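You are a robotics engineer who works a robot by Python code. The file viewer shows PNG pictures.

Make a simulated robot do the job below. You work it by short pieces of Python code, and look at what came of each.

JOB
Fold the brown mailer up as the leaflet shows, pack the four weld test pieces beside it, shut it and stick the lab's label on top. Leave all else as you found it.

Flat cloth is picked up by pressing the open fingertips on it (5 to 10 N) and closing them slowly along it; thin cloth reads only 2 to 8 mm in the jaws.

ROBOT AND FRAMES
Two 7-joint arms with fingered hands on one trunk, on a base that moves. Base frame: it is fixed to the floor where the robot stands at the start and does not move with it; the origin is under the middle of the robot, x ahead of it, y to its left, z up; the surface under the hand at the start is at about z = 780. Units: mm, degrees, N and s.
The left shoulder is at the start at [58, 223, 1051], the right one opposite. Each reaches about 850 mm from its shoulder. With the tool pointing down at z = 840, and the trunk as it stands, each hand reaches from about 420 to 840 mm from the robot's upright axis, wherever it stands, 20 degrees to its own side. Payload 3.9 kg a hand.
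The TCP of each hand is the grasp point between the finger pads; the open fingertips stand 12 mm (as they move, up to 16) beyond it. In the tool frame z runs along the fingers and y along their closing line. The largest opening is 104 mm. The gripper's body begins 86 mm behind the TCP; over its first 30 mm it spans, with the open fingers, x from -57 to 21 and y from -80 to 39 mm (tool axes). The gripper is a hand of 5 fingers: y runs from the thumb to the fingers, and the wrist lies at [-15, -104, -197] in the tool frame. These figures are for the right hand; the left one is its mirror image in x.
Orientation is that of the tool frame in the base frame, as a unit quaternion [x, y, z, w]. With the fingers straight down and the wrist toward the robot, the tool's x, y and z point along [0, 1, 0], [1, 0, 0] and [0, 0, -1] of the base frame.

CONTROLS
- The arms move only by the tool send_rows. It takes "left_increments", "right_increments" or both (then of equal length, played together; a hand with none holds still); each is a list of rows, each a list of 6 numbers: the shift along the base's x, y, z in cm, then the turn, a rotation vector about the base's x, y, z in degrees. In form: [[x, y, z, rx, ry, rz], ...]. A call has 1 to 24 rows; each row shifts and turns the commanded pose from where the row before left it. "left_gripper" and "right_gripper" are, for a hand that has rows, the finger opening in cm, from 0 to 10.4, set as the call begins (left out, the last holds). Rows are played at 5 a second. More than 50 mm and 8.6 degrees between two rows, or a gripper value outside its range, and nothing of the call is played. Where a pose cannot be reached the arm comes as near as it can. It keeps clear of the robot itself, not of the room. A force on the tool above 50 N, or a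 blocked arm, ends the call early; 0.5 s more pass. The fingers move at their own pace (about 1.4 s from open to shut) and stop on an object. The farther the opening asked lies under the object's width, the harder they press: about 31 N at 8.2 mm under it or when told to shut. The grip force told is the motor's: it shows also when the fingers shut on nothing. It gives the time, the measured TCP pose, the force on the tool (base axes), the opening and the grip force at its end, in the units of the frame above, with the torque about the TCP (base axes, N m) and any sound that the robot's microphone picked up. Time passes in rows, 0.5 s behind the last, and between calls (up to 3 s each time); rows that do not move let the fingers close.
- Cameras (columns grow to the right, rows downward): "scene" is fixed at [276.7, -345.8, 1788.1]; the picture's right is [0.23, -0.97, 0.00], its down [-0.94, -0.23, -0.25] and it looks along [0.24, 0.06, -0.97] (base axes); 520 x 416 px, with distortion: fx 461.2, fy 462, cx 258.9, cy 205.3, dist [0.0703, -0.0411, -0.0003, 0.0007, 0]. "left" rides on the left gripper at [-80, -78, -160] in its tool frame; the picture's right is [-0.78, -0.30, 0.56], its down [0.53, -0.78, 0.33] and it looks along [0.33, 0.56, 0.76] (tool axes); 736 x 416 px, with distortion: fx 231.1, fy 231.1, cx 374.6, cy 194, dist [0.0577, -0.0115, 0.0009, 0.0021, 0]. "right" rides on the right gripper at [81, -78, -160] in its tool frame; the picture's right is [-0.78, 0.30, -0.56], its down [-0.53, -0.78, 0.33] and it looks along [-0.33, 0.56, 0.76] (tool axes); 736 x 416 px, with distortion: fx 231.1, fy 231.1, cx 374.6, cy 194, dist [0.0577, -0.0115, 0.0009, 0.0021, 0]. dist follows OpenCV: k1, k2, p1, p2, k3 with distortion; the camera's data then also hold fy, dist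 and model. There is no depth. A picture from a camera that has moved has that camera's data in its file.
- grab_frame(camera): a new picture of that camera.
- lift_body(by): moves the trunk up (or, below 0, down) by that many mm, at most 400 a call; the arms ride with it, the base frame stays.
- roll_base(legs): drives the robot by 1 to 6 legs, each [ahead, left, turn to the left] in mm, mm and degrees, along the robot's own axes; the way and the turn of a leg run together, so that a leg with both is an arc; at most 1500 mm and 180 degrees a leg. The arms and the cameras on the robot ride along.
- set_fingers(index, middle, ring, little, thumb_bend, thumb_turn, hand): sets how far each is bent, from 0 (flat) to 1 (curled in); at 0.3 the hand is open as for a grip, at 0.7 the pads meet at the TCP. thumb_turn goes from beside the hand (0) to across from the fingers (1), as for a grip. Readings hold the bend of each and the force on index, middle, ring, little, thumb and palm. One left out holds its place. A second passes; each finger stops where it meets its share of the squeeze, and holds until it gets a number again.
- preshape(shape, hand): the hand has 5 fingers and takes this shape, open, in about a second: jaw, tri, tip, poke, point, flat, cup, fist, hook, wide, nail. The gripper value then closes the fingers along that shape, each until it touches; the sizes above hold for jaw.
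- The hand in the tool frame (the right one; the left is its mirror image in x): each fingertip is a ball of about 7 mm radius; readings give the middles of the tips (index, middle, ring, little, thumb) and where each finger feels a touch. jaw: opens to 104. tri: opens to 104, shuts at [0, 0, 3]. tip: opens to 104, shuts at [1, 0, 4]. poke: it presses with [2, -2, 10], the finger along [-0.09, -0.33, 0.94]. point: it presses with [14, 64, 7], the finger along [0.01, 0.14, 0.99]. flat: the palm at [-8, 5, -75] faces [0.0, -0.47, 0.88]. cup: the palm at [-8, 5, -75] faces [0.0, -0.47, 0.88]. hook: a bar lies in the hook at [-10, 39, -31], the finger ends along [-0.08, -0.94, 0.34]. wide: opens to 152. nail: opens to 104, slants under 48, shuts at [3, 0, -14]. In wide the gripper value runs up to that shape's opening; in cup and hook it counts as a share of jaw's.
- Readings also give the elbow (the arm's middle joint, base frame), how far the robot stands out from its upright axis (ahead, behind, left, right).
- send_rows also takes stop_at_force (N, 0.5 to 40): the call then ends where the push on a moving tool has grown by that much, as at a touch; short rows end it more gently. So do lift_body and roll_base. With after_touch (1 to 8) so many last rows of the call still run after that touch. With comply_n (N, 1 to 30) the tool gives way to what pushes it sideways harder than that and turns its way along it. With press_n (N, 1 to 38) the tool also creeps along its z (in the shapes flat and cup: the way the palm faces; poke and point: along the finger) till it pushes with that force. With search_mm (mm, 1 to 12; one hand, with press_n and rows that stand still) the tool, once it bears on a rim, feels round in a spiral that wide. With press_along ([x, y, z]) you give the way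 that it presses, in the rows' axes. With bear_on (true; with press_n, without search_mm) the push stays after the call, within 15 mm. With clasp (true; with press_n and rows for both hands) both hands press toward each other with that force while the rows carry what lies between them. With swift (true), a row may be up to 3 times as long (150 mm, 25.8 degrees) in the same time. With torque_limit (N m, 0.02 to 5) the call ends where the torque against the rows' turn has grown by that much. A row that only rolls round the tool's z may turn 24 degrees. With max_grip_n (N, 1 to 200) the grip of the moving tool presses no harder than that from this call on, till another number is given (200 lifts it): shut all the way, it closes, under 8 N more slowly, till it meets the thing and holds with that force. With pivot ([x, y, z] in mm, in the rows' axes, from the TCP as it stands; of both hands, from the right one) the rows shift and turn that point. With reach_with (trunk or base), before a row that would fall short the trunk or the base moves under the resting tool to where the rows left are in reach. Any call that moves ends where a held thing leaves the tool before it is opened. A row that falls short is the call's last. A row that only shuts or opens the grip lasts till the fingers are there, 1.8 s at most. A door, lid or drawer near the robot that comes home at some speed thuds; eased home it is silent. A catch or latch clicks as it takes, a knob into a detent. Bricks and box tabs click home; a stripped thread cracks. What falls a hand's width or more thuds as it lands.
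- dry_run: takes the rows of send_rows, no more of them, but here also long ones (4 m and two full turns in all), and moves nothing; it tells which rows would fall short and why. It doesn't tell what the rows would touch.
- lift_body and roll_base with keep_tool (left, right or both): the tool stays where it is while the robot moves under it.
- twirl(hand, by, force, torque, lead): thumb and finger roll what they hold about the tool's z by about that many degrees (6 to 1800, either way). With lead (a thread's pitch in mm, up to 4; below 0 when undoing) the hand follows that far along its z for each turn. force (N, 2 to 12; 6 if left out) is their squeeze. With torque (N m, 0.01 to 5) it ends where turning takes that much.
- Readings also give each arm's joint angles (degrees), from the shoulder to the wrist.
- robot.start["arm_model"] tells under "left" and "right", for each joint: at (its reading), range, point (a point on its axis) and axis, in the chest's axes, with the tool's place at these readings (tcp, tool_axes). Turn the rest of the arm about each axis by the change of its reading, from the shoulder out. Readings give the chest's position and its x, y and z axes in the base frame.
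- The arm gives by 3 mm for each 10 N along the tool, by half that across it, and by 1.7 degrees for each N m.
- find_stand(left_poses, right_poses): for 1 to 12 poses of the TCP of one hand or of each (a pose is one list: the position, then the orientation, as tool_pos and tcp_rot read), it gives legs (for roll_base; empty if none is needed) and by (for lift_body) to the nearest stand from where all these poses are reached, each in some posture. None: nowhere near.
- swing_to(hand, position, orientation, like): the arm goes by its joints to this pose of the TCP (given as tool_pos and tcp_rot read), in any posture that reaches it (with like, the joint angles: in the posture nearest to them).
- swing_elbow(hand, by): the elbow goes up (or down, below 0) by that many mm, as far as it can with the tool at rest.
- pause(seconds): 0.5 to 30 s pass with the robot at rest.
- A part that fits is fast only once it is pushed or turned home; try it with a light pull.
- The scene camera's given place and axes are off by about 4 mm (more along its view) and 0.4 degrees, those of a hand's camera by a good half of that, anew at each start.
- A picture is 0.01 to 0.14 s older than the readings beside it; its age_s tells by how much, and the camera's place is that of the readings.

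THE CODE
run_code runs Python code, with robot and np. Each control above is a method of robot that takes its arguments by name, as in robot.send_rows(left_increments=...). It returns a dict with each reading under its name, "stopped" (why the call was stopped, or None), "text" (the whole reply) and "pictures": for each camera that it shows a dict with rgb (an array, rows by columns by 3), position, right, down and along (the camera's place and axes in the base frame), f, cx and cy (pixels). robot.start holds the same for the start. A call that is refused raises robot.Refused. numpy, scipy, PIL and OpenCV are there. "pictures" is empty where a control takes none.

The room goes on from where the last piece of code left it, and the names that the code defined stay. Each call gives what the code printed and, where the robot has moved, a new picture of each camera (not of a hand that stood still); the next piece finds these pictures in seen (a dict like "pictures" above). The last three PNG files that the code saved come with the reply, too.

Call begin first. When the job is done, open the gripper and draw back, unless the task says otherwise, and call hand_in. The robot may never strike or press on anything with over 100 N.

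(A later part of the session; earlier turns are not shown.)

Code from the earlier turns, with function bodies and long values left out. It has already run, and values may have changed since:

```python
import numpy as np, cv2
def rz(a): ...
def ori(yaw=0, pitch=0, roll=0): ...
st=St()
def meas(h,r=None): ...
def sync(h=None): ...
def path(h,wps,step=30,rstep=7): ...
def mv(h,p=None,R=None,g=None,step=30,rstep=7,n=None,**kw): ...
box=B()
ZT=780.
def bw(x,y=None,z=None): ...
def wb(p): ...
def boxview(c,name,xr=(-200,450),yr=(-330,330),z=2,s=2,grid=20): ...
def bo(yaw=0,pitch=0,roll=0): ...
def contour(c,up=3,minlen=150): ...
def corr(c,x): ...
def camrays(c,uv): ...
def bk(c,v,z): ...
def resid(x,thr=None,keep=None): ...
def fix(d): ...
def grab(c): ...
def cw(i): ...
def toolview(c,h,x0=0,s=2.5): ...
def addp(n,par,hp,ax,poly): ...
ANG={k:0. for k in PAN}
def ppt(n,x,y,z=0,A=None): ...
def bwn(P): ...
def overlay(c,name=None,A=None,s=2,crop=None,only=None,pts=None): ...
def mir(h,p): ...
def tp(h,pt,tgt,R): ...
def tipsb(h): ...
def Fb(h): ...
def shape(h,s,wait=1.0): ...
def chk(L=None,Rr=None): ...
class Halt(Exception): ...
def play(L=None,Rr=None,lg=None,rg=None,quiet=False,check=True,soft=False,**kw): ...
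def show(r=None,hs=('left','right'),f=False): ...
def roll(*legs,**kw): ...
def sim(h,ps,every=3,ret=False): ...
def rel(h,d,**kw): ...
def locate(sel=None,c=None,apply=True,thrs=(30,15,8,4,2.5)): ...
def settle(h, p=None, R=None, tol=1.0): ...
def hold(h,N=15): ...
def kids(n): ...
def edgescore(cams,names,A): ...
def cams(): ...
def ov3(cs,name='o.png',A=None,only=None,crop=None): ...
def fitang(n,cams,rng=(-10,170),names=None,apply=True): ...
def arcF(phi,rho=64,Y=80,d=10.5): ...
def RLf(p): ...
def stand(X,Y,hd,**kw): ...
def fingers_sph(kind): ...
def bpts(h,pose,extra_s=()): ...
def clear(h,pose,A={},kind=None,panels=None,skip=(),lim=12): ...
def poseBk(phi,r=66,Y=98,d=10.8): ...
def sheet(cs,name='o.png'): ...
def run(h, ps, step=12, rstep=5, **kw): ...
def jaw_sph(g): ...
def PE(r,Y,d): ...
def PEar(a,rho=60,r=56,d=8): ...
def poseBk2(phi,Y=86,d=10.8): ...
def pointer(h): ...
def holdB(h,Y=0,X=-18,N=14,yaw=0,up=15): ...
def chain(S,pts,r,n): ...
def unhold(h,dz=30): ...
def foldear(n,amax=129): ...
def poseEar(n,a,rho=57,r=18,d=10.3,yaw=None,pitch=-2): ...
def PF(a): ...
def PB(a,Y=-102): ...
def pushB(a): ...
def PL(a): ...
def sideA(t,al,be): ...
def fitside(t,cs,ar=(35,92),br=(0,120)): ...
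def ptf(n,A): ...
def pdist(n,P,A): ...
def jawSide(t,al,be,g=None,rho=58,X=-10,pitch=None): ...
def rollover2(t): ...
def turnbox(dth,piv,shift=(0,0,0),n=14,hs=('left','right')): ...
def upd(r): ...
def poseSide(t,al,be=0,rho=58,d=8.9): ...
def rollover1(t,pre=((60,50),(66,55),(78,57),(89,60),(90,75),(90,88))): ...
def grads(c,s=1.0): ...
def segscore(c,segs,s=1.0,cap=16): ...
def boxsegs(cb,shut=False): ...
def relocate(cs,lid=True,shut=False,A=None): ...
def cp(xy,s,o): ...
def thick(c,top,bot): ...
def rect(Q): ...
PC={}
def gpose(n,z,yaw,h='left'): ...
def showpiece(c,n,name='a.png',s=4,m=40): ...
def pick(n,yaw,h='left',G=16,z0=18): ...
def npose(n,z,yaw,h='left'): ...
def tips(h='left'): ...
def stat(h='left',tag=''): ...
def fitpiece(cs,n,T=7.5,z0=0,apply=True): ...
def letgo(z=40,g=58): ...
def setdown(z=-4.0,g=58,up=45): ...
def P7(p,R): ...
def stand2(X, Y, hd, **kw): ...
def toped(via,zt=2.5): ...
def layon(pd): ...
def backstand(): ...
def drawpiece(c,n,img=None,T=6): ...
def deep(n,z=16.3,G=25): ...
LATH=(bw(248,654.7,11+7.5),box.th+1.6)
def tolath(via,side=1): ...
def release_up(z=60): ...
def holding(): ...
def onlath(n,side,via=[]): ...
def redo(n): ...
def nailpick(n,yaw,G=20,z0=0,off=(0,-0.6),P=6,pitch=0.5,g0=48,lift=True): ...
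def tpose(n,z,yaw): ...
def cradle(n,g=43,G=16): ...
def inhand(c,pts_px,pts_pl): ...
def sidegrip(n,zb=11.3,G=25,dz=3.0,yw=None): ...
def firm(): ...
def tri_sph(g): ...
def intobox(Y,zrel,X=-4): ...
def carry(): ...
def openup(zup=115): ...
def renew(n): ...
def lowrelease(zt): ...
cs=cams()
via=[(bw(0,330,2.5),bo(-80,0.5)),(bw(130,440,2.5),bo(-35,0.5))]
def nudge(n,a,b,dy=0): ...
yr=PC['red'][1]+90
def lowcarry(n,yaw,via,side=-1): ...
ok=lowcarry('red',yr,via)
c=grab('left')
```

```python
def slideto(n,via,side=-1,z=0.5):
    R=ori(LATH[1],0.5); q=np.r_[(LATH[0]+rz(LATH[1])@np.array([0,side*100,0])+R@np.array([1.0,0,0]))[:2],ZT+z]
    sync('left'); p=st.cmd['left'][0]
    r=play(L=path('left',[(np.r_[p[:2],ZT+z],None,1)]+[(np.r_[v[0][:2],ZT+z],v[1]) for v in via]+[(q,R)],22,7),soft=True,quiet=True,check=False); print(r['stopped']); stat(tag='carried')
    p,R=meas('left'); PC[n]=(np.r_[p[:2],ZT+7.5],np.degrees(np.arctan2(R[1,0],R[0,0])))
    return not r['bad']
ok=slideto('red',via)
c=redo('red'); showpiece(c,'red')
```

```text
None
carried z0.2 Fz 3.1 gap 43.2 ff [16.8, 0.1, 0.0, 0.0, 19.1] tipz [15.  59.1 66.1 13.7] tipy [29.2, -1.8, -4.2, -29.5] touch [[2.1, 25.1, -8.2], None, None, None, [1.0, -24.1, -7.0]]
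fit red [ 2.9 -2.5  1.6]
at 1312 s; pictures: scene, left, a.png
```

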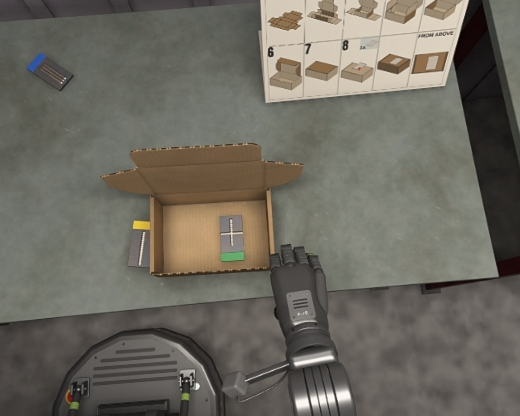

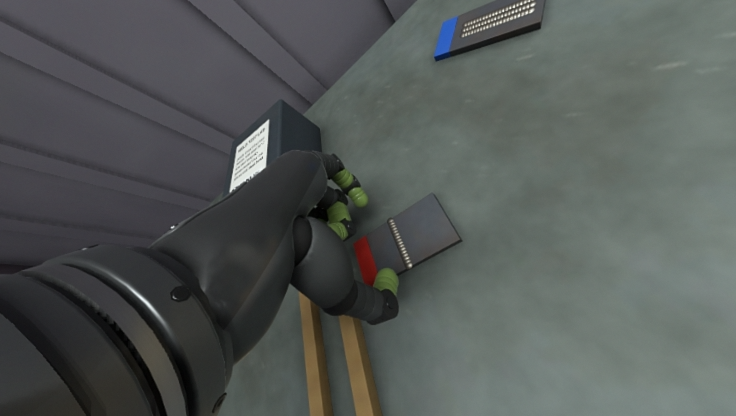

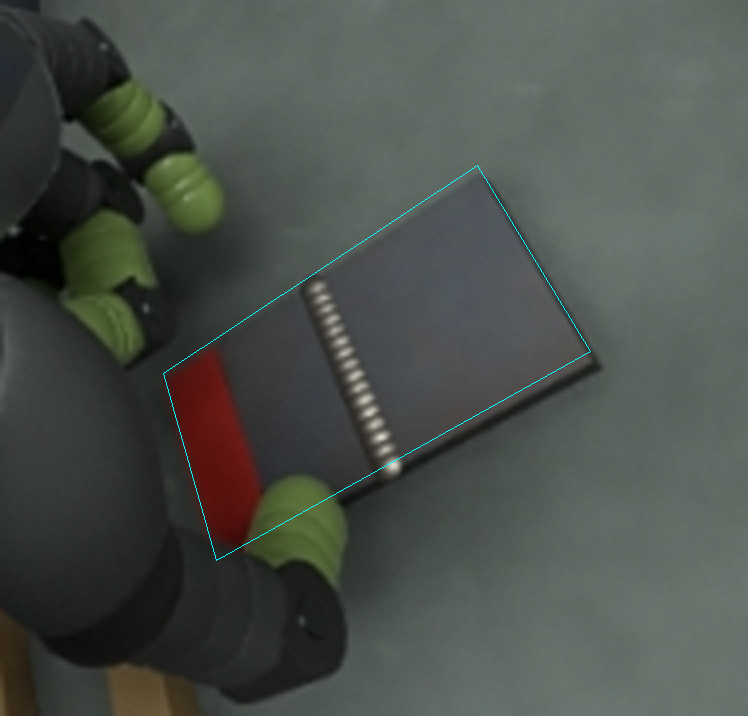

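```python
def lathpick(n,side=-1):
    nailpick(n,PC[n][1]-90,off=(-0.5,-1.3),lift=False,P=5)
    p,R=st.cmd['left']
    r=mv('left',p+[0,0,11],step=1.6,check=False,soft=True,quiet=True); stat(tag='lift'); sync('left')
    if holding(): return onlath(n,side)
ok=lathpick('red'); print(ok)
c=grab('left'); boxview(c,'t.png',xr=(160,330),yr=(480,730),z=19,s=3.5,grid=10)
```

```text
above z11.8 Fz 0.0 gap 48.0 ff [0.0, 0.0, 0.0, 0.0, 0.0] tipz [26.1 59.4 66.6 25.1] tipy [31.3, -3.3, -6.8, -31.6] touch []
down z-4.7 Fz 1.8 gap 48.0 ff [0.9, 0.0, 0.0, 0.0, 1.2] tipz [ 9.6 42.9 50.1  8.6] tipy [32.1, -3.3, -6.8, -31.6] touch [[-0.5, 27.1, -14.3], None, None, None, [2.6, -27.1, -7.9]]
press z-4.9 Fz 5.3 gap 48.0 ff [1.4, 0.1, 0.0, 0.1, 5.2] tipz [ 9.4 42.7 49.9  8.5] tipy [31.6, -3.3, -6.8, -31.6] touch [[-0.8, 24.9, -13.5], None, None, None, [2.7, -27.2, -5.9]]
shut z-6.3 Fz 5.2 gap 44.0 ff [18.6, 0.1, 0.0, 0.0, 24.1] tipz [ 8.  51.3 58.9  7.7] tipy [30.2, -3.0, -4.9, -29.2] touch [[0.2, 25.5, -12.1], None, None, None, [-0.5, -23.7, -10.4]]
press z-6.3 Fz 4.8 gap 44.0 ff [18.5, 0.0, 0.0, 0.0, 24.1] tipz [ 8.  51.3 58.9  7.7] tipy [30.2, -3.0, -4.9, -29.2] touch [[-0.6, 25.7, -11.9], None, None, None, [-0.1, -23.2, -9.9]]
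lift z4.1 Fz -4.0 gap 43.6 ff [18.1, 0.0, 0.1, 0.0, 18.1] tipz [18.4 61.7 69.3 18.1] tipy [30.2, -3.0, -4.9, -29.2] touch [[-0.5, 25.6, -11.6], None, None, None, [-0.8, -24.2, -12.0]]
contact below centre [2.5 2.2]
None
 z6.4 Fz -2.5 gap 43.6 ff [18.1, 0.0, 0.0, 0.0, 18.1] tipz [20.8 64.  71.6 20.3] tipy [30.2, -3.0, -4.9, -29.2] touch [[-0.9, 25.9, -12.0], None, None, None, [-0.7, -24.4, -12.1]]
open z9.0 Fz -0.2 gap 58.1 ff [0.1, 0.0, 0.1, 0.0, 0.0] tipz [16.1 55.4 65.4 15.2] tipy [36.3, -3.3, -6.5, -36.3] touch []
True
at 1328 s; pictures: scene, left, t.png
```

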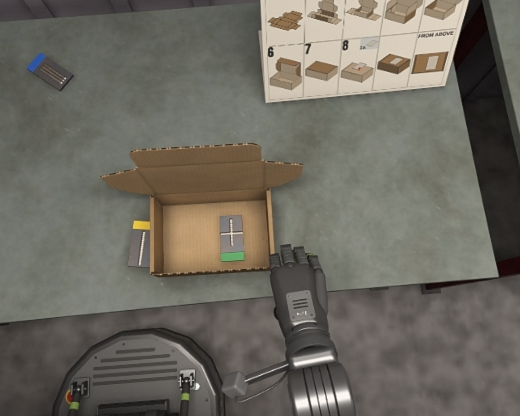

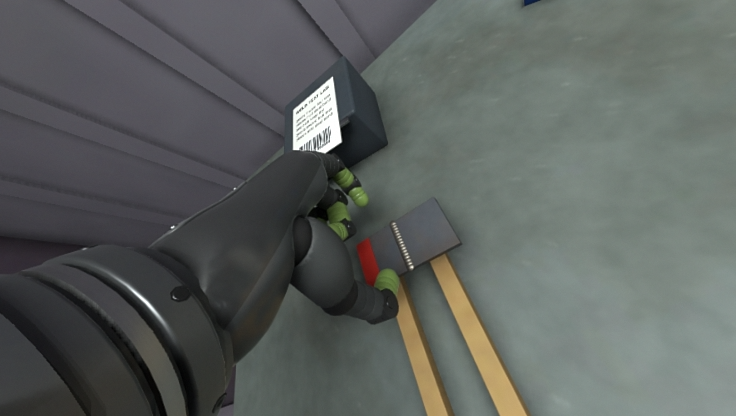

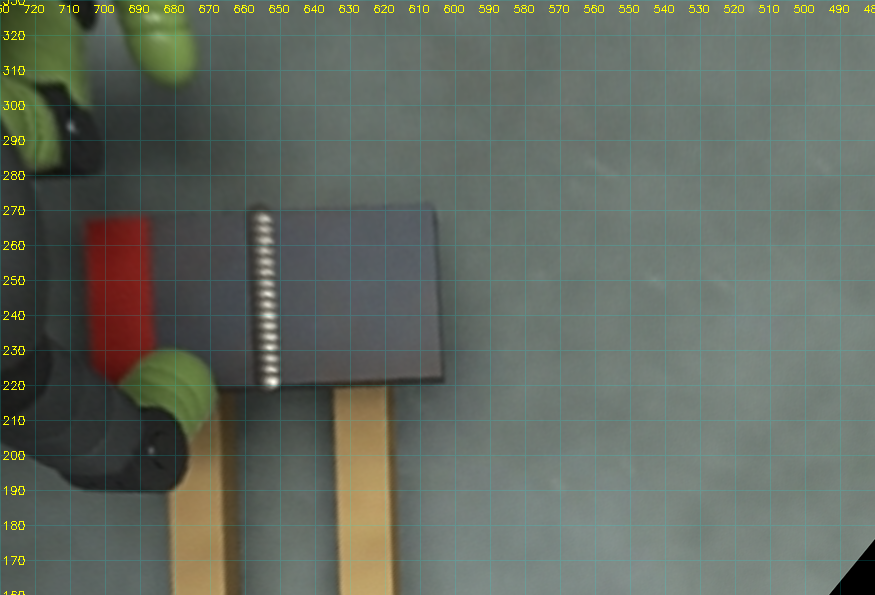

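```python
shape('left','tri',0.5)
PC['red']=(bw(245,654,19),box.th+92.3)
sidegrip('red')
if firm():
    carry()
    if firm():
        intobox(38,19); lowrelease(15.3)
        r=run('left',[(bw(-10,260,125),None)],lg=60,step=25)
cs=cams(); relocate(cs); ov3(cs)
```

```text
at z18.0 Fz 0.0 gap 64.9 ff [0.1, 0.0, 0.1, 0.1, 0.0] tipz [14.1 13.4 72.6 14.6] tipy [38.8, 39.6, -7.2, -39.6] touch []
shut z17.8 Fz 0.0 gap 40.3 ff [12.5, 11.7, 0.0, 0.0, 24.2] tipz [13.4 14.9 83.4 14.3] tipy [28.8, 29.1, -5.0, -28.9] touch [[-7.7, 24.9, 3.7], [9.2, 25.1, 3.9], None, None, [0.1, -25.8, 3.0]]
lift z27.3 Fz -3.2 gap 40.4 ff [12.6, 11.5, 0.1, 0.0, 24.0] tipz [22.8 24.3 92.9 23.9] tipy [28.8, 29.1, -3.8, -28.9] touch [[-8.1, 24.7, 3.3], [8.4, 24.5, 4.5], None, None, [-0.1, -25.1, 2.5]]
  contact below centre [-1.2  1.5 -0.9] [12.6, 11.5, 0.1, 0.0, 24.0]
robot [-83.9, -293.3, 17.0] [-511.   59.    0.] None
beside z27.7 Fz -3.2 gap 40.1 ff [11.9, 11.9, 0.1, 0.0, 23.8] tipz [23.4 24.9 93.3 24.1] tipy [28.8, 29.1, -3.8, -28.9] touch [[-7.9, 25.5, 3.3], [8.8, 25.3, 4.6], None, None, [-0.3, -26.0, 3.1]]
  contact below centre [-1.2  1.6 -0.3] [11.9, 11.9, 0.1, 0.0, 23.8]
low z16.7 Fz -4.1 gap 40.1 ff [12.2, 11.5, 0.0, 0.0, 23.7] tipz [12.4 13.9 82.2 13.1] tipy [28.8, 29.1, -3.8, -28.9] touch [[-7.7, 24.5, 4.3], [8.8, 25.2, 3.4], None, None, [-0.5, -25.0, 2.8]]
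down z16.1 Fz -2.5 gap 39.9 ff [11.6, 13.0, 0.1, 0.0, 24.1] tipz [11.7 12.2 81.6 12.7] tipy [28.8, 29.0, -3.8, -28.9] touch [[-8.2, 25.3, 4.2], [8.2, 25.2, 4.0], None, None, [0.8, -24.7, 3.3]]
open z16.4 Fz 0.2 gap 59.4 ff [0.0, 0.1, 0.1, 0.1, 0.0] tipz [12.7 12.9 72.9 13.5] tipy [37.1, 35.2, -7.2, -38.5] touch []
left B [ -6.3 259.2 125.1] Fb [ 0.3 -0.2 -0.5] gap 59.9 ff [0.1, 0.0, 0.0, 0.0, 0.0, 0.0] J [72, 46, -61, 83, 105, -80, -58]
relocate [-0.  -0.3  0.   0.1] [ 422.1 -203.7    0. ] 16.7
at 1361 s; pictures: scene, right, left, o.png
```

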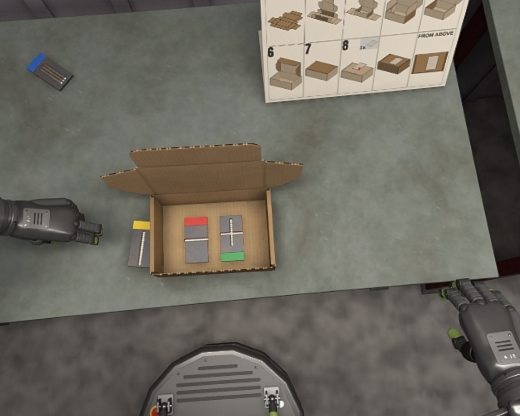

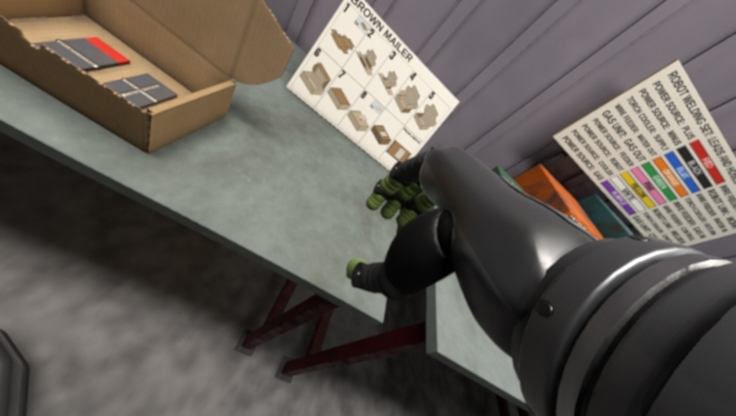

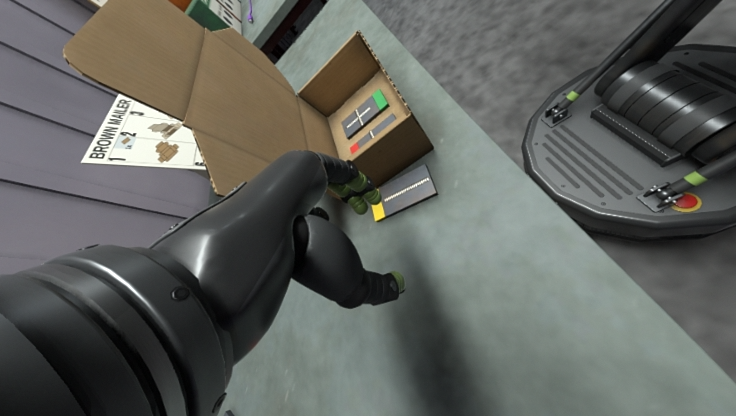

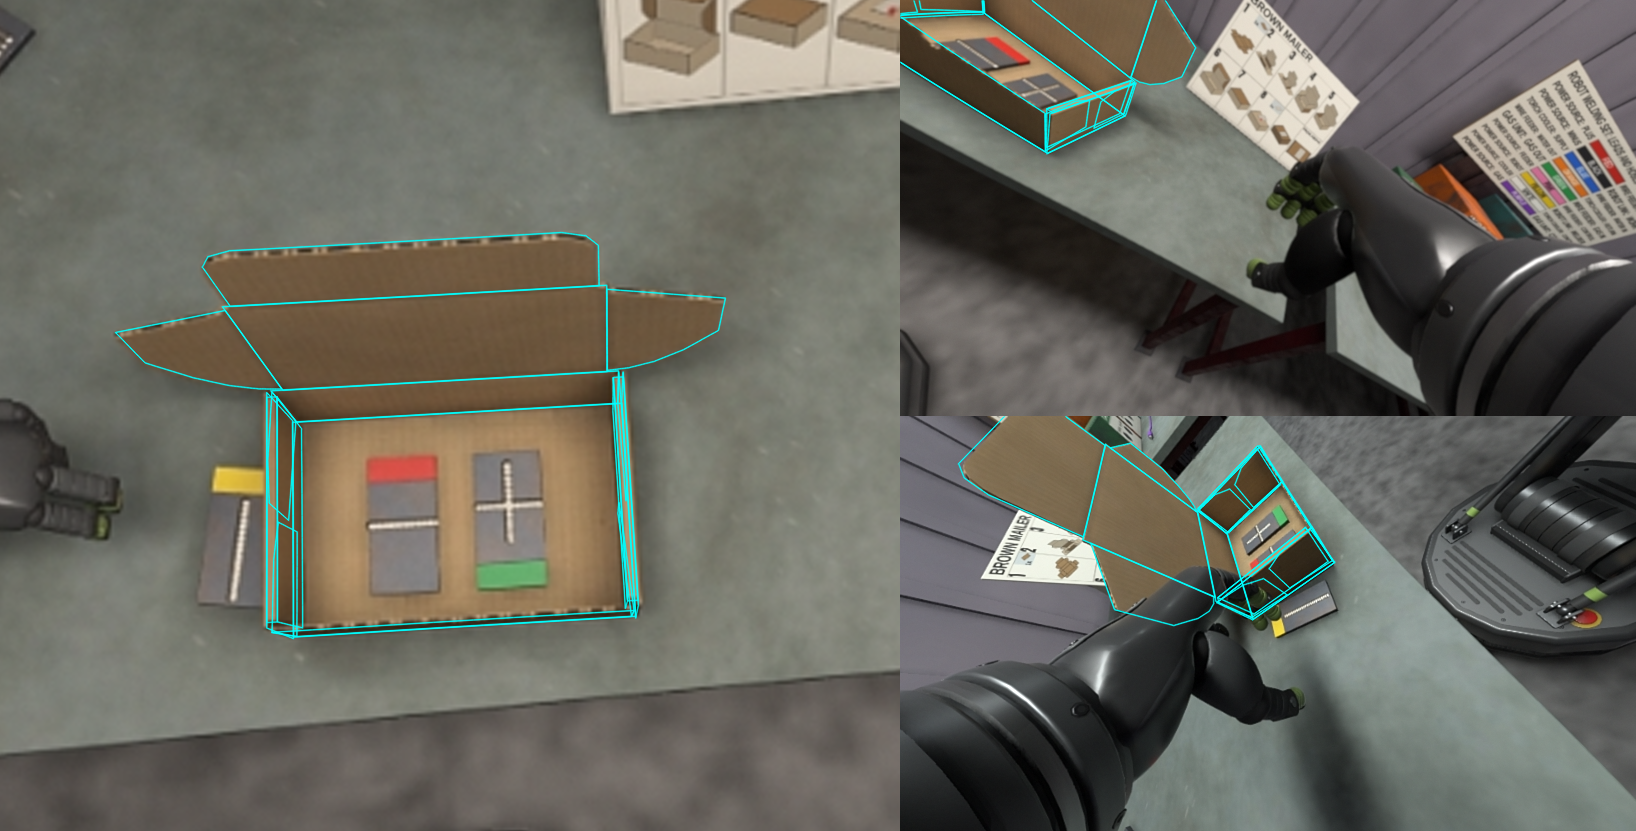

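```python
fitpiece([cs[2]],'yellow'); yc=wb(PC['yellow'][0]); print(yc,PC['yellow'][1]-box.th)
yw=PC['yellow'][1]-180
run('left',[(bw(-10,280,110),ori(yw,0))],step=25,quiet=True)
shape('left','wide',0.5); mv('left',n=4,g=114,quiet=True)
R=ori(yw,0.4); p=PC['yellow'][0]+R@np.array([4,0,0])
for z in (60,30,12): print(clear('left',(np.r_[p[:2],ZT+z],R),ANG,jaw_sph(104),['F','Bk','lid','wL','oL','rL'],lim=15))
run('left',[(np.r_[p[:2],ZT+110]+rz(box.th)@np.array([0,50,0]),R),(np.r_[p[:2],ZT+45]+rz(box.th)@np.array([0,50,0]),R),(np.r_[p[:2],ZT+30],R)],step=15,quiet=True); settle('left')
c=grab('left'); showpiece(c,'yellow')
```

```text
fit yellow [-0.2 -0.3  0.2]
[ -2.63548145 161.28696554   7.5       ] 172.91395442744943
{}
{'idx-table': 20, 'mid-table': 20, 'ring-table': 24, 'th-table': 19}
{'idx-table': 2, 'mid-table': 2, 'ring-table': 6, 'lit-table': 18, 'th-table': 1}
at 1373 s; pictures: scene, left, a.png
```

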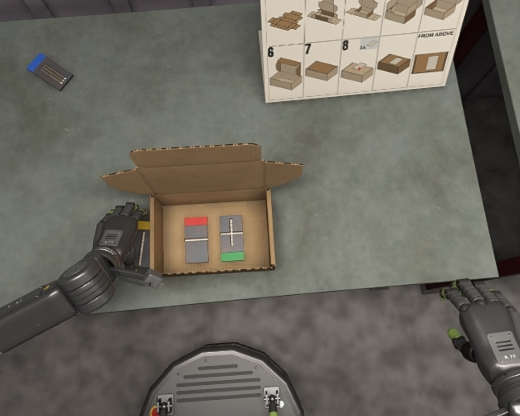

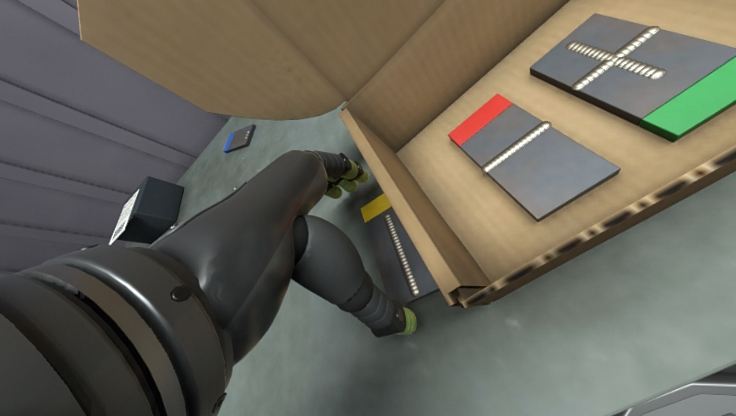

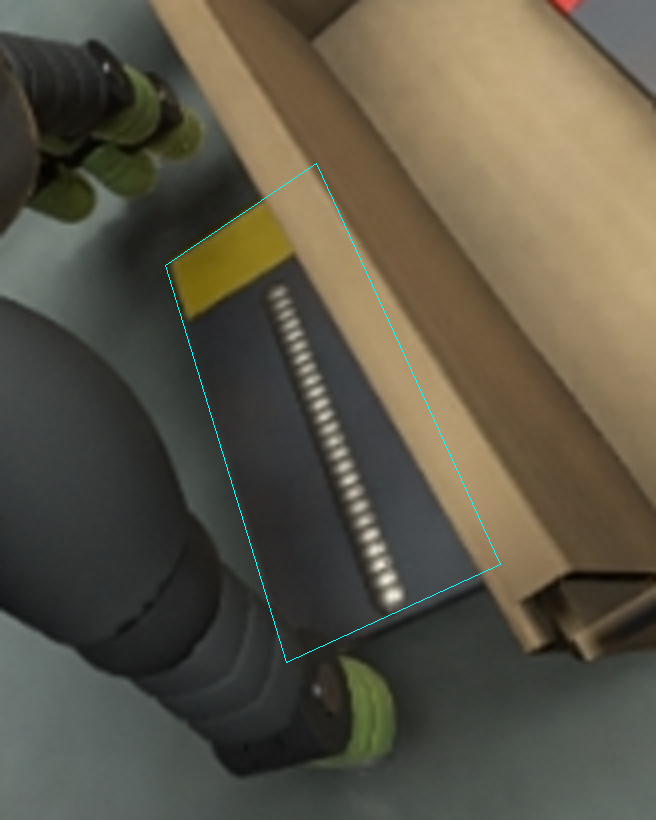

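```python
p,R=st.cmd['left']
mv('left',np.r_[p[:2],ZT+12.2],step=5,quiet=True); settle('left',tol=0.6); stat()
mv('left',n=7,g=94,max_grip_n=7,quiet=True,check=False,soft=True); stat()
p,R=st.cmd['left']
r=mv('left',p+rz(box.th)@np.array([10,150,0]),step=12,quiet=True,check=False,soft=True); stat()
mv('left',n=4,g=114,quiet=True,check=False,soft=True)
p,R=meas('left'); PC['yellow']=(np.r_[(p-R@np.array([4,0,0]))[:2],ZT+7.5],PC['yellow'][1])
run('left',[(np.r_[p[:2],ZT+60],None)],step=15,quiet=True); settle('left')
c=grab('left'); fitpiece([c],'yellow'); showpiece(c,'yellow')
```

```text
z11.6 Fz -0.6 gap 114.4 ff [0.0, 0.1, 0.1, 0.1, 0.0] tipz [11.1 10.9 15.5 12.4] tipy [64.1, 63.3, 65.5, -64.6] touch []
 z12.0 Fz 1.0 gap 97.9 ff [4.2, 2.0, 0.0, 0.0, 4.7] tipz [ 9.1  7.1 11.9 10. ] tipy [53.0, 54.5, 48.0, -57.5] touch [[-6.0, 47.9, 2.9], [9.7, 52.8, 8.5], None, None, [0.0, -52.2, 3.7]]
 z11.5 Fz 0.9 gap 92.4 ff [2.0, 0.0, 0.0, 0.0, 1.8] tipz [ 8.7  6.6 11.5  9.5] tipy [53.0, 55.1, 48.0, -58.3] touch [[-6.0, 47.7, 3.3], None, None, None, [-0.4, -52.5, 2.8]]
fit yellow [-1.8 -2.6 -1.3]
at 1386 s; pictures: scene, left, a.png
```

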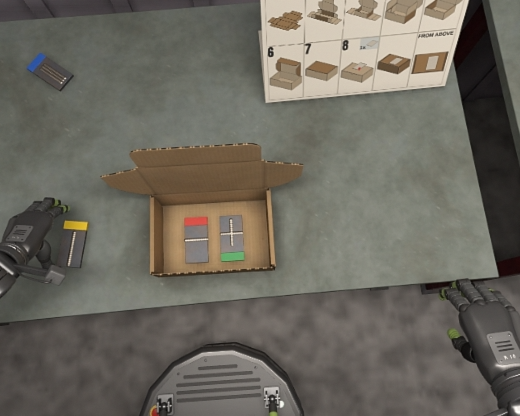

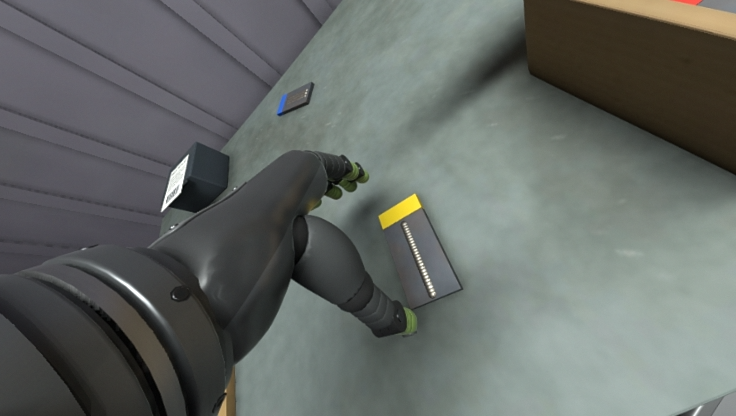

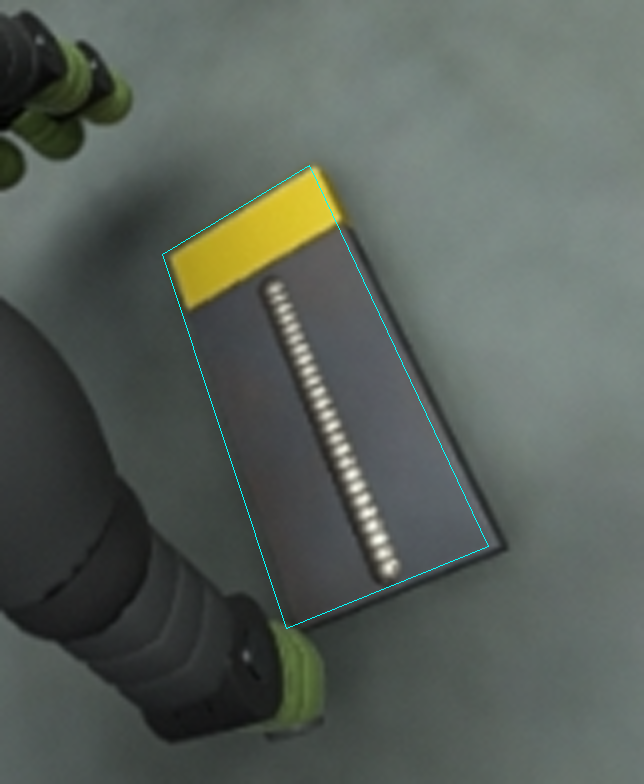

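```python
shape('left','nail',0.5); mv('left',n=2,g=56,quiet=True)
run('left',[(bw(10,360,100),bo(-70,0))],step=25,quiet=True)
stand(-445,320,0,keep_tool='left')
yr=PC['yellow'][1]+90
r=run('left',[npose('yellow',45,yr)],step=25,lg=56); settle('left')
c=grab('left'); fitpiece([c],'yellow'); showpiece(c,'yellow','b.png'); yr=PC['yellow'][1]+90
via=[(bw(40,370,2.5),bo(-75,0.5)),(bw(130,440,2.5),bo(-35,0.5))]
assert chk(path('left',[npose('yellow',-6,yr)]+via+[(bw(248,555,2.5),bo(1.6)),(bw(248,655,19),None),(bw(248,655,70),None),(bw(248,655,7),None)],20,6),None)
nailpick('yellow',yr,off=(-0.7,-1.3),lift=False,P=5)
p,R=st.cmd['left']; r=mv('left',p+[0,0,8],step=1.6,check=False,soft=True,quiet=True); stat(tag='lift')
ok=slideto('yellow',via)
c=redo('yellow'); showpiece(c,'yellow')
```

```text
robot [-93.0, -31.2, 16.8] [-444.  313.    0.] None
left B [  5.8 310.7  43. ] Fb [-0.7 -0.2 -0.7] gap 56.1 ff [0.0, 0.0, 0.0, 0.0, 0.0, 0.1] J [70, 25, -75, 88, 93, -65, -45]
fit yellow [ 3.1 -1.8  1.8]
above z13.1 Fz 0.1 gap 48.2 ff [0.0, 0.0, 0.1, 0.0, 0.1] tipz [27.6 60.1 68.2 27.1] tipy [30.0, -4.0, -8.3, -32.2] touch []
down z-3.6 Fz 0.4 gap 48.3 ff [0.7, 0.1, 0.0, 0.0, 0.1] tipz [11.  43.4 51.5 10.4] tipy [30.0, -4.0, -8.3, -32.2] touch [[-1.0, 26.6, -11.5], None, None, None, None]
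press z-6.4 Fz 4.3 gap 48.4 ff [1.6, 0.0, 0.0, 0.1, 3.9] tipz [ 7.2 40.6 48.7  7.6] tipy [32.2, -4.0, -8.3, -32.2] touch [[-2.1, 27.6, -8.9], None, None, None, [2.1, -26.0, -6.8]]
shut z-6.1 Fz 6.2 gap 44.2 ff [21.3, 0.0, 0.1, 0.1, 23.9] tipz [ 7.8 49.6 58.5  8.2] tipy [30.1, -3.8, -6.5, -29.2] touch [[0.7, 25.6, -10.5], None, None, None, [1.5, -23.9, -10.5]]
press z-6.0 Fz 6.2 gap 44.2 ff [20.9, 0.1, 0.1, 0.0, 24.0] tipz [ 7.9 53.5 59.9  8.3] tipy [30.1, -1.1, -4.0, -29.2] touch [[1.5, 25.9, -9.7], None, None, None, [1.2, -24.0, -10.4]]
  off cmd left [ 0.8  0.3 -5. ] 0.3
lift z-3.0 Fz -3.6 gap 43.9 ff [18.0, 0.0, 0.0, 0.0, 18.1] tipz [11.  56.4 62.8 10.9] tipy [30.1, -1.1, -4.0, -28.8] touch [[1.6, 25.1, -12.1], None, None, None, [0.2, -24.1, -12.5]]
  off cmd left [-1.   0.1  4.6] 0.6
None
carried z5.1 Fz -3.9 gap 43.9 ff [17.8, 0.0, 0.1, 0.0, 17.8] tipz [19.3 64.4 70.6 18.9] tipy [30.1, -1.1, -4.0, -28.8] touch [[0.6, 26.1, -12.3], None, None, None, [-0.3, -23.4, -11.9]]
fit yellow [ 2.7 -3.5 -0.1]
at 1419 s; pictures: scene, right, left, b.png, a.png
```

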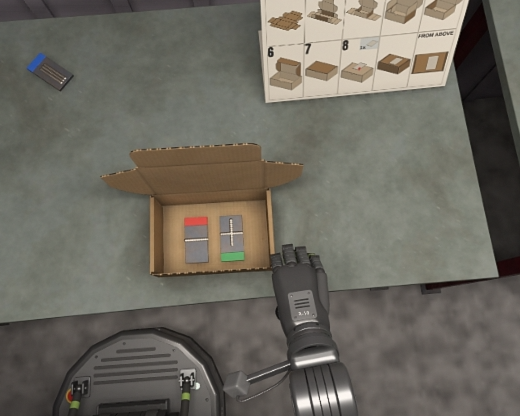

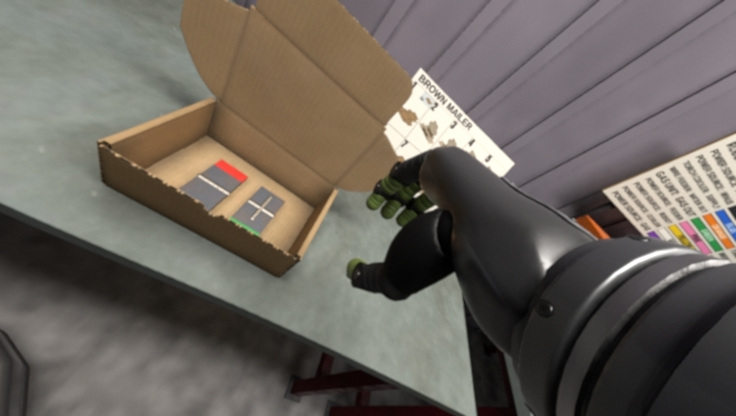

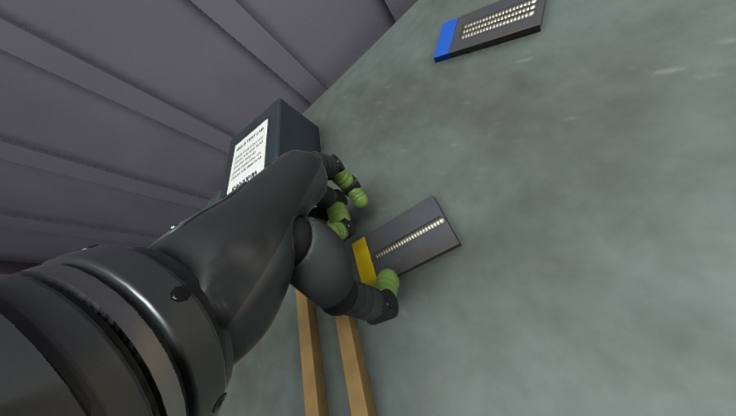

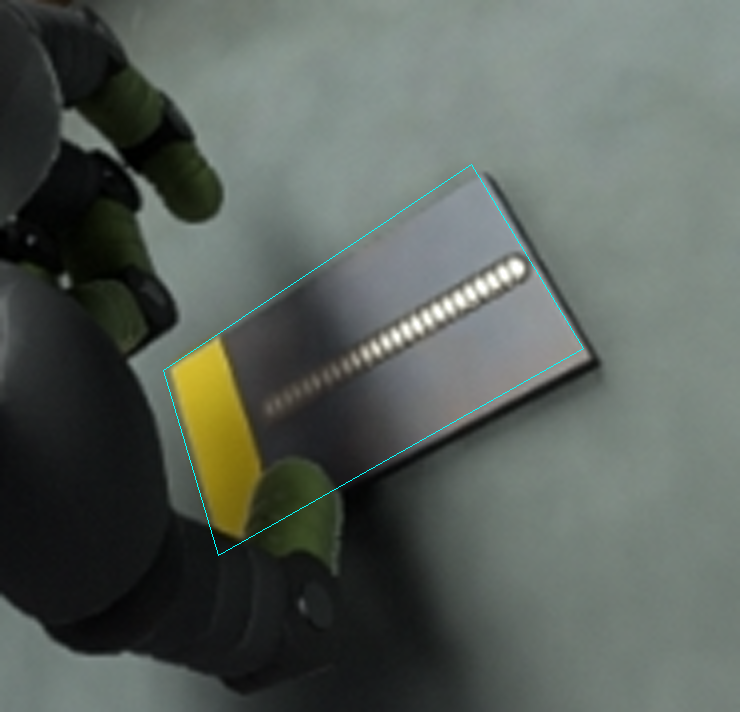

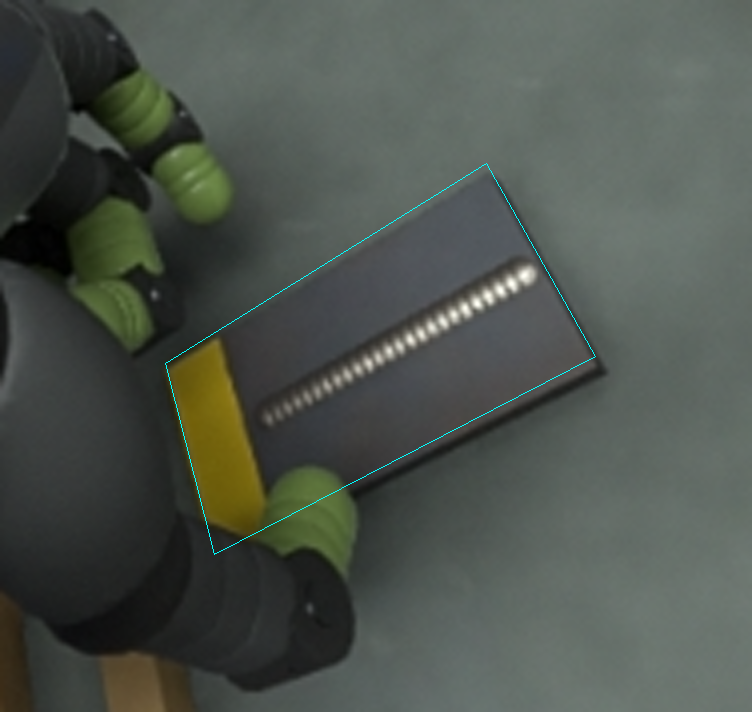

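```python
nudge('yellow',0,0.6)
ok=lathpick('yellow'); print(ok)
c=grab('left'); boxview(c,'t.png',xr=(160,330),yr=(480,730),z=19,s=3.5,grid=10)
```

```text
above z12.8 Fz 0.1 gap 48.2 ff [0.1, 0.1, 0.1, 0.1, 0.1] tipz [25.5 59.6 68.7 26. ] tipy [31.2, -3.8, -7.0, -31.8] touch []
down z-3.8 Fz 0.8 gap 47.8 ff [0.6, 0.0, 0.1, 0.1, 0.5] tipz [10.7 43.  52.1  9.4] tipy [31.8, -3.8, -7.0, -31.8] touch [[-1.6, 25.7, -13.0], None, None, None, [-1.2, -25.6, -12.3]]
press z-5.5 Fz 3.9 gap 48.7 ff [2.3, 0.1, 0.0, 0.1, 3.5] tipz [ 8.  41.3 50.4  7.7] tipy [31.6, -3.8, -7.0, -31.8] touch [[-3.5, 27.0, -9.2], None, None, None, [1.8, -25.8, -7.7]]
shut z-5.5 Fz 3.8 gap 43.5 ff [19.4, 0.1, 0.0, 0.1, 22.6] tipz [ 8.3 52.9 59.4  9.1] tipy [30.5, -3.0, -5.7, -29.8] touch [[0.2, 25.7, -11.7], None, None, None, [0.9, -24.1, -9.5]]
press z-5.5 Fz 4.7 gap 43.5 ff [19.5, 0.0, 0.0, 0.0, 23.4] tipz [ 8.3 52.9 61.1  9.1] tipy [30.5, -2.1, -4.0, -29.8] touch [[0.5, 26.0, -11.9], None, None, None, [0.8, -24.0, -9.2]]
  off cmd left [ 1.  -0.4 -5.4] 0.0
lift z0.1 Fz -3.3 gap 43.4 ff [17.8, 0.0, 0.0, 0.0, 17.9] tipz [13.9 58.5 66.7 13.3] tipy [30.5, -2.1, -4.0, -28.6] touch [[-0.1, 25.6, -12.0], None, None, None, [-1.0, -24.0, -11.8]]
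contact below centre [1.5 1.7]
None
 z7.5 Fz -3.2 gap 43.3 ff [21.1, 0.1, 0.0, 0.0, 21.1] tipz [20.9 65.9 73.9 20.8] tipy [30.5, -2.1, -4.0, -28.6] touch [[0.0, 25.1, -12.3], None, None, None, [0.2, -23.3, -10.4]]
open z12.6 Fz 0.6 gap 57.7 ff [0.1, 0.1, 0.0, 0.1, 0.1] tipz [19.9 59.  69.  20.1] tipy [36.0, -3.6, -6.8, -37.2] touch []
True
at 1435 s; pictures: scene, left, t.png
```

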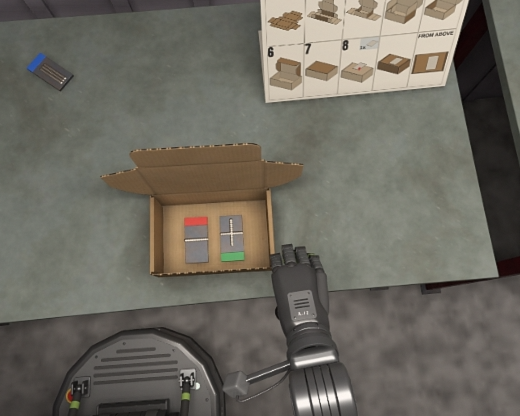

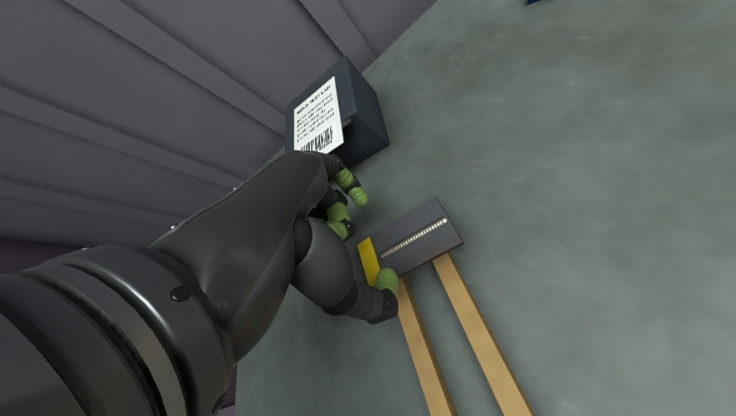

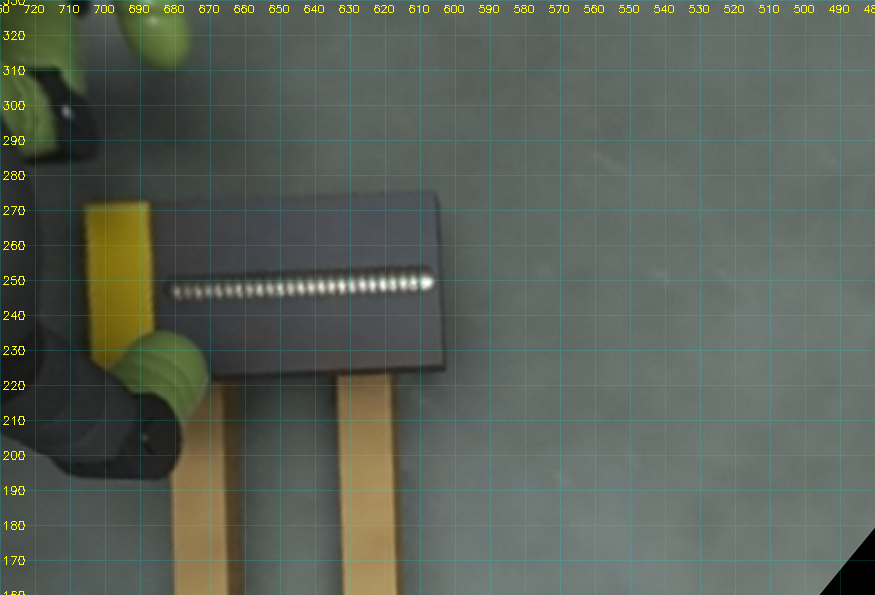

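```python
cS=grab('scene')
PC['green']=(bw(-4,-38,10.5),box.th); PC['red']=(bw(-4,38,10.5),box.th)
fitpiece([cS],'green',z0=2.8); fitpiece([cS],'red',z0=2.8)
gb=wb(PC['green'][0]); rb_=wb(PC['red'][0]); print(gb,rb_)
shape('left','tri',0.5)
PC['yellow']=(bw(249,654,19),box.th+92.2)
sidegrip('yellow')
if firm():
    carry()
    if firm():
        intobox(gb[1],25,X=gb[0]); lowrelease(20.5)
        r=run('left',[(bw(-10,260,125),None)],lg=60,step=25)
cs=cams(); relocate(cs); ov3(cs)
```

```text
fit green [-0.1  2.9  0.3]
fit red [1.  3.6 0.2]
[ -3.31048443 -35.1744138   10.3       ] [-2.00579402 41.13545423 10.3       ]
at z19.4 Fz -0.6 gap 64.1 ff [0.0, 0.0, 0.0, 0.0, 0.1] tipz [15.5 16.5 74.6 16.7] tipy [38.9, 38.7, -7.0, -39.8] touch []
shut z19.7 Fz -0.2 gap 39.5 ff [12.0, 12.6, 0.0, 0.0, 24.2] tipz [16.3 15.7 84.8 16.3] tipy [29.1, 29.4, -4.9, -30.5] touch [[-8.5, 24.7, 3.5], [8.3, 24.8, 3.7], None, None, [0.3, -24.7, 2.5]]
lift z28.9 Fz -2.8 gap 39.5 ff [11.9, 12.0, 0.0, 0.0, 23.9] tipz [25.5 25.4 94.  25.5] tipy [29.1, 29.1, -4.9, -30.5] touch [[-8.3, 24.2, 4.0], [8.4, 24.9, 4.6], None, None, [0.5, -25.7, 3.2]]
  contact below centre [0.4 0.8 0.1] [11.9, 12.0, 0.0, 0.0, 23.9]
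robot [-90.7, -281.9, 17.0] [-514.   72.    0.] None
beside z31.7 Fz -2.1 gap 31.5 ff [0.0, 18.5, 0.0, 0.0, 17.9] tipz [32.2 25.9 97.4 29.6] tipy [7.7, 32.4, -4.2, -21.4] touch [None, [5.4, 33.0, 13.1], None, None, [-2.8, -16.5, 3.5]]
relocate [0.9 0.6 0.1 0.3] [ 423.  -203.2    0. ] 16.8
at 1452 s; pictures: scene, right, left, o.png
```

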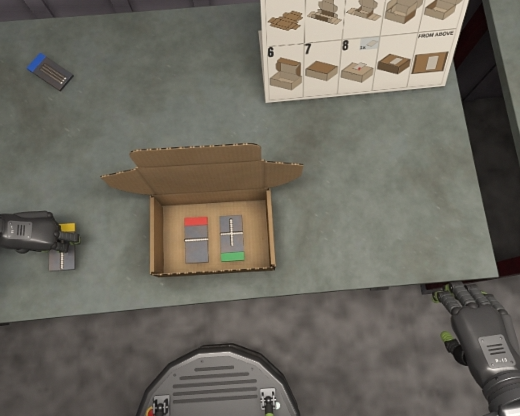

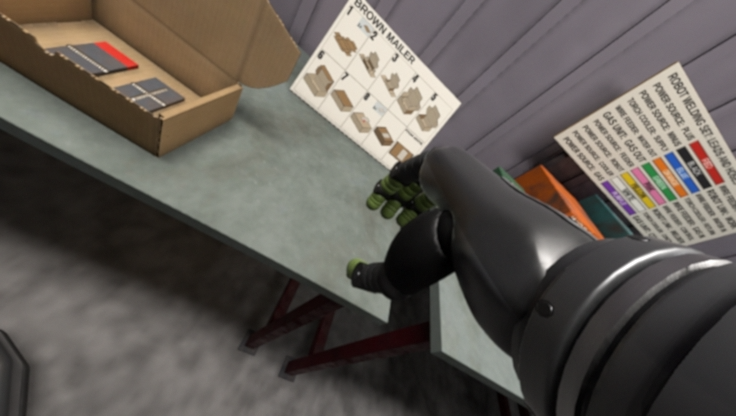

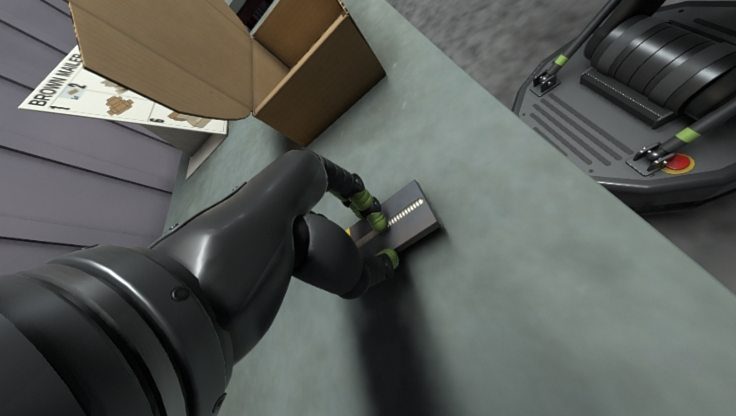

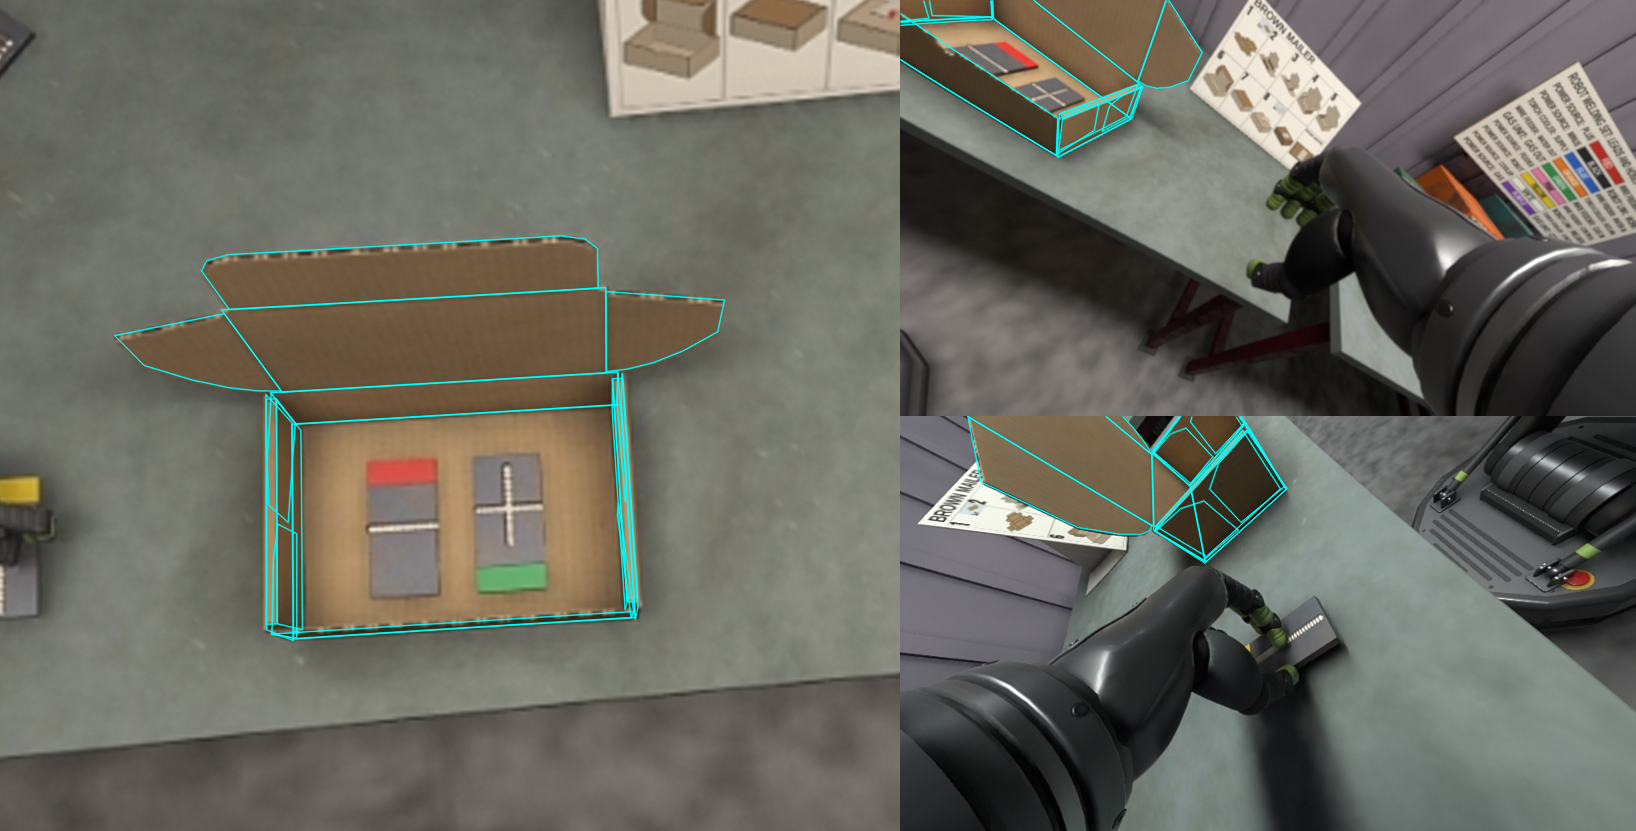

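```python
sync('left'); p,R=st.cmd['left']
r=mv('left',np.r_[p[:2],ZT+15],step=2,stop_at_force=5,check=False,soft=True,quiet=True); stat()
for g in (44,52,64): r=mv('left',n=3,g=g,check=False,soft=True,quiet=True)
stat()
run('left',[(np.r_[p[:2],ZT+55],None)],step=12,quiet=True); settle('left')
PC['yellow']=(np.r_[p[:2],ZT+7.5]+rz(box.th)@np.array([0,-5,0]),box.th+180)
c=grab('left'); fitpiece([c],'yellow'); showpiece(c,'yellow')
```

```text
| stopped in row 9 (left hand): the force on the tool changed by as much as was asked; the commanded pose now lies on the row's line, as far along as the tool got
STOPPED: stopped in row 9 (left hand): the force on the tool changed by as much as was asked; the c
left B [ -4.8 332.5  20.7] Fb [-0.5 -0.6 -1.1] gap 31.9 ff [0.2, 18.3, 0.0, 0.0, 18.0, 0.0] J [61, 47, -60, 72, 105, -76, -76]
   touchB [None, [3.0, 301.0, 7.9], None, None, [-4.4, 350.0, 17.3]]
 z20.7 Fz -1.1 gap 31.9 ff [0.2, 18.3, 0.0, 0.0, 18.0] tipz [20.6 15.8 86.4 18.1] tipy [9.5, 32.8, -4.2, -22.0] touch [None, [7.8, 31.4, 13.1], None, None, [0.3, -17.5, 3.2]]
 z20.1 Fz -0.4 gap 65.2 ff [0.0, 0.0, 0.0, 0.0, 0.0] tipz [16.1 16.2 76.  16.6] tipy [39.5, 39.1, -7.2, -39.7] touch []
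fit yellow [ 3.8 -2.3  3. ]
at 1460 s; pictures: scene, left, a.png
```

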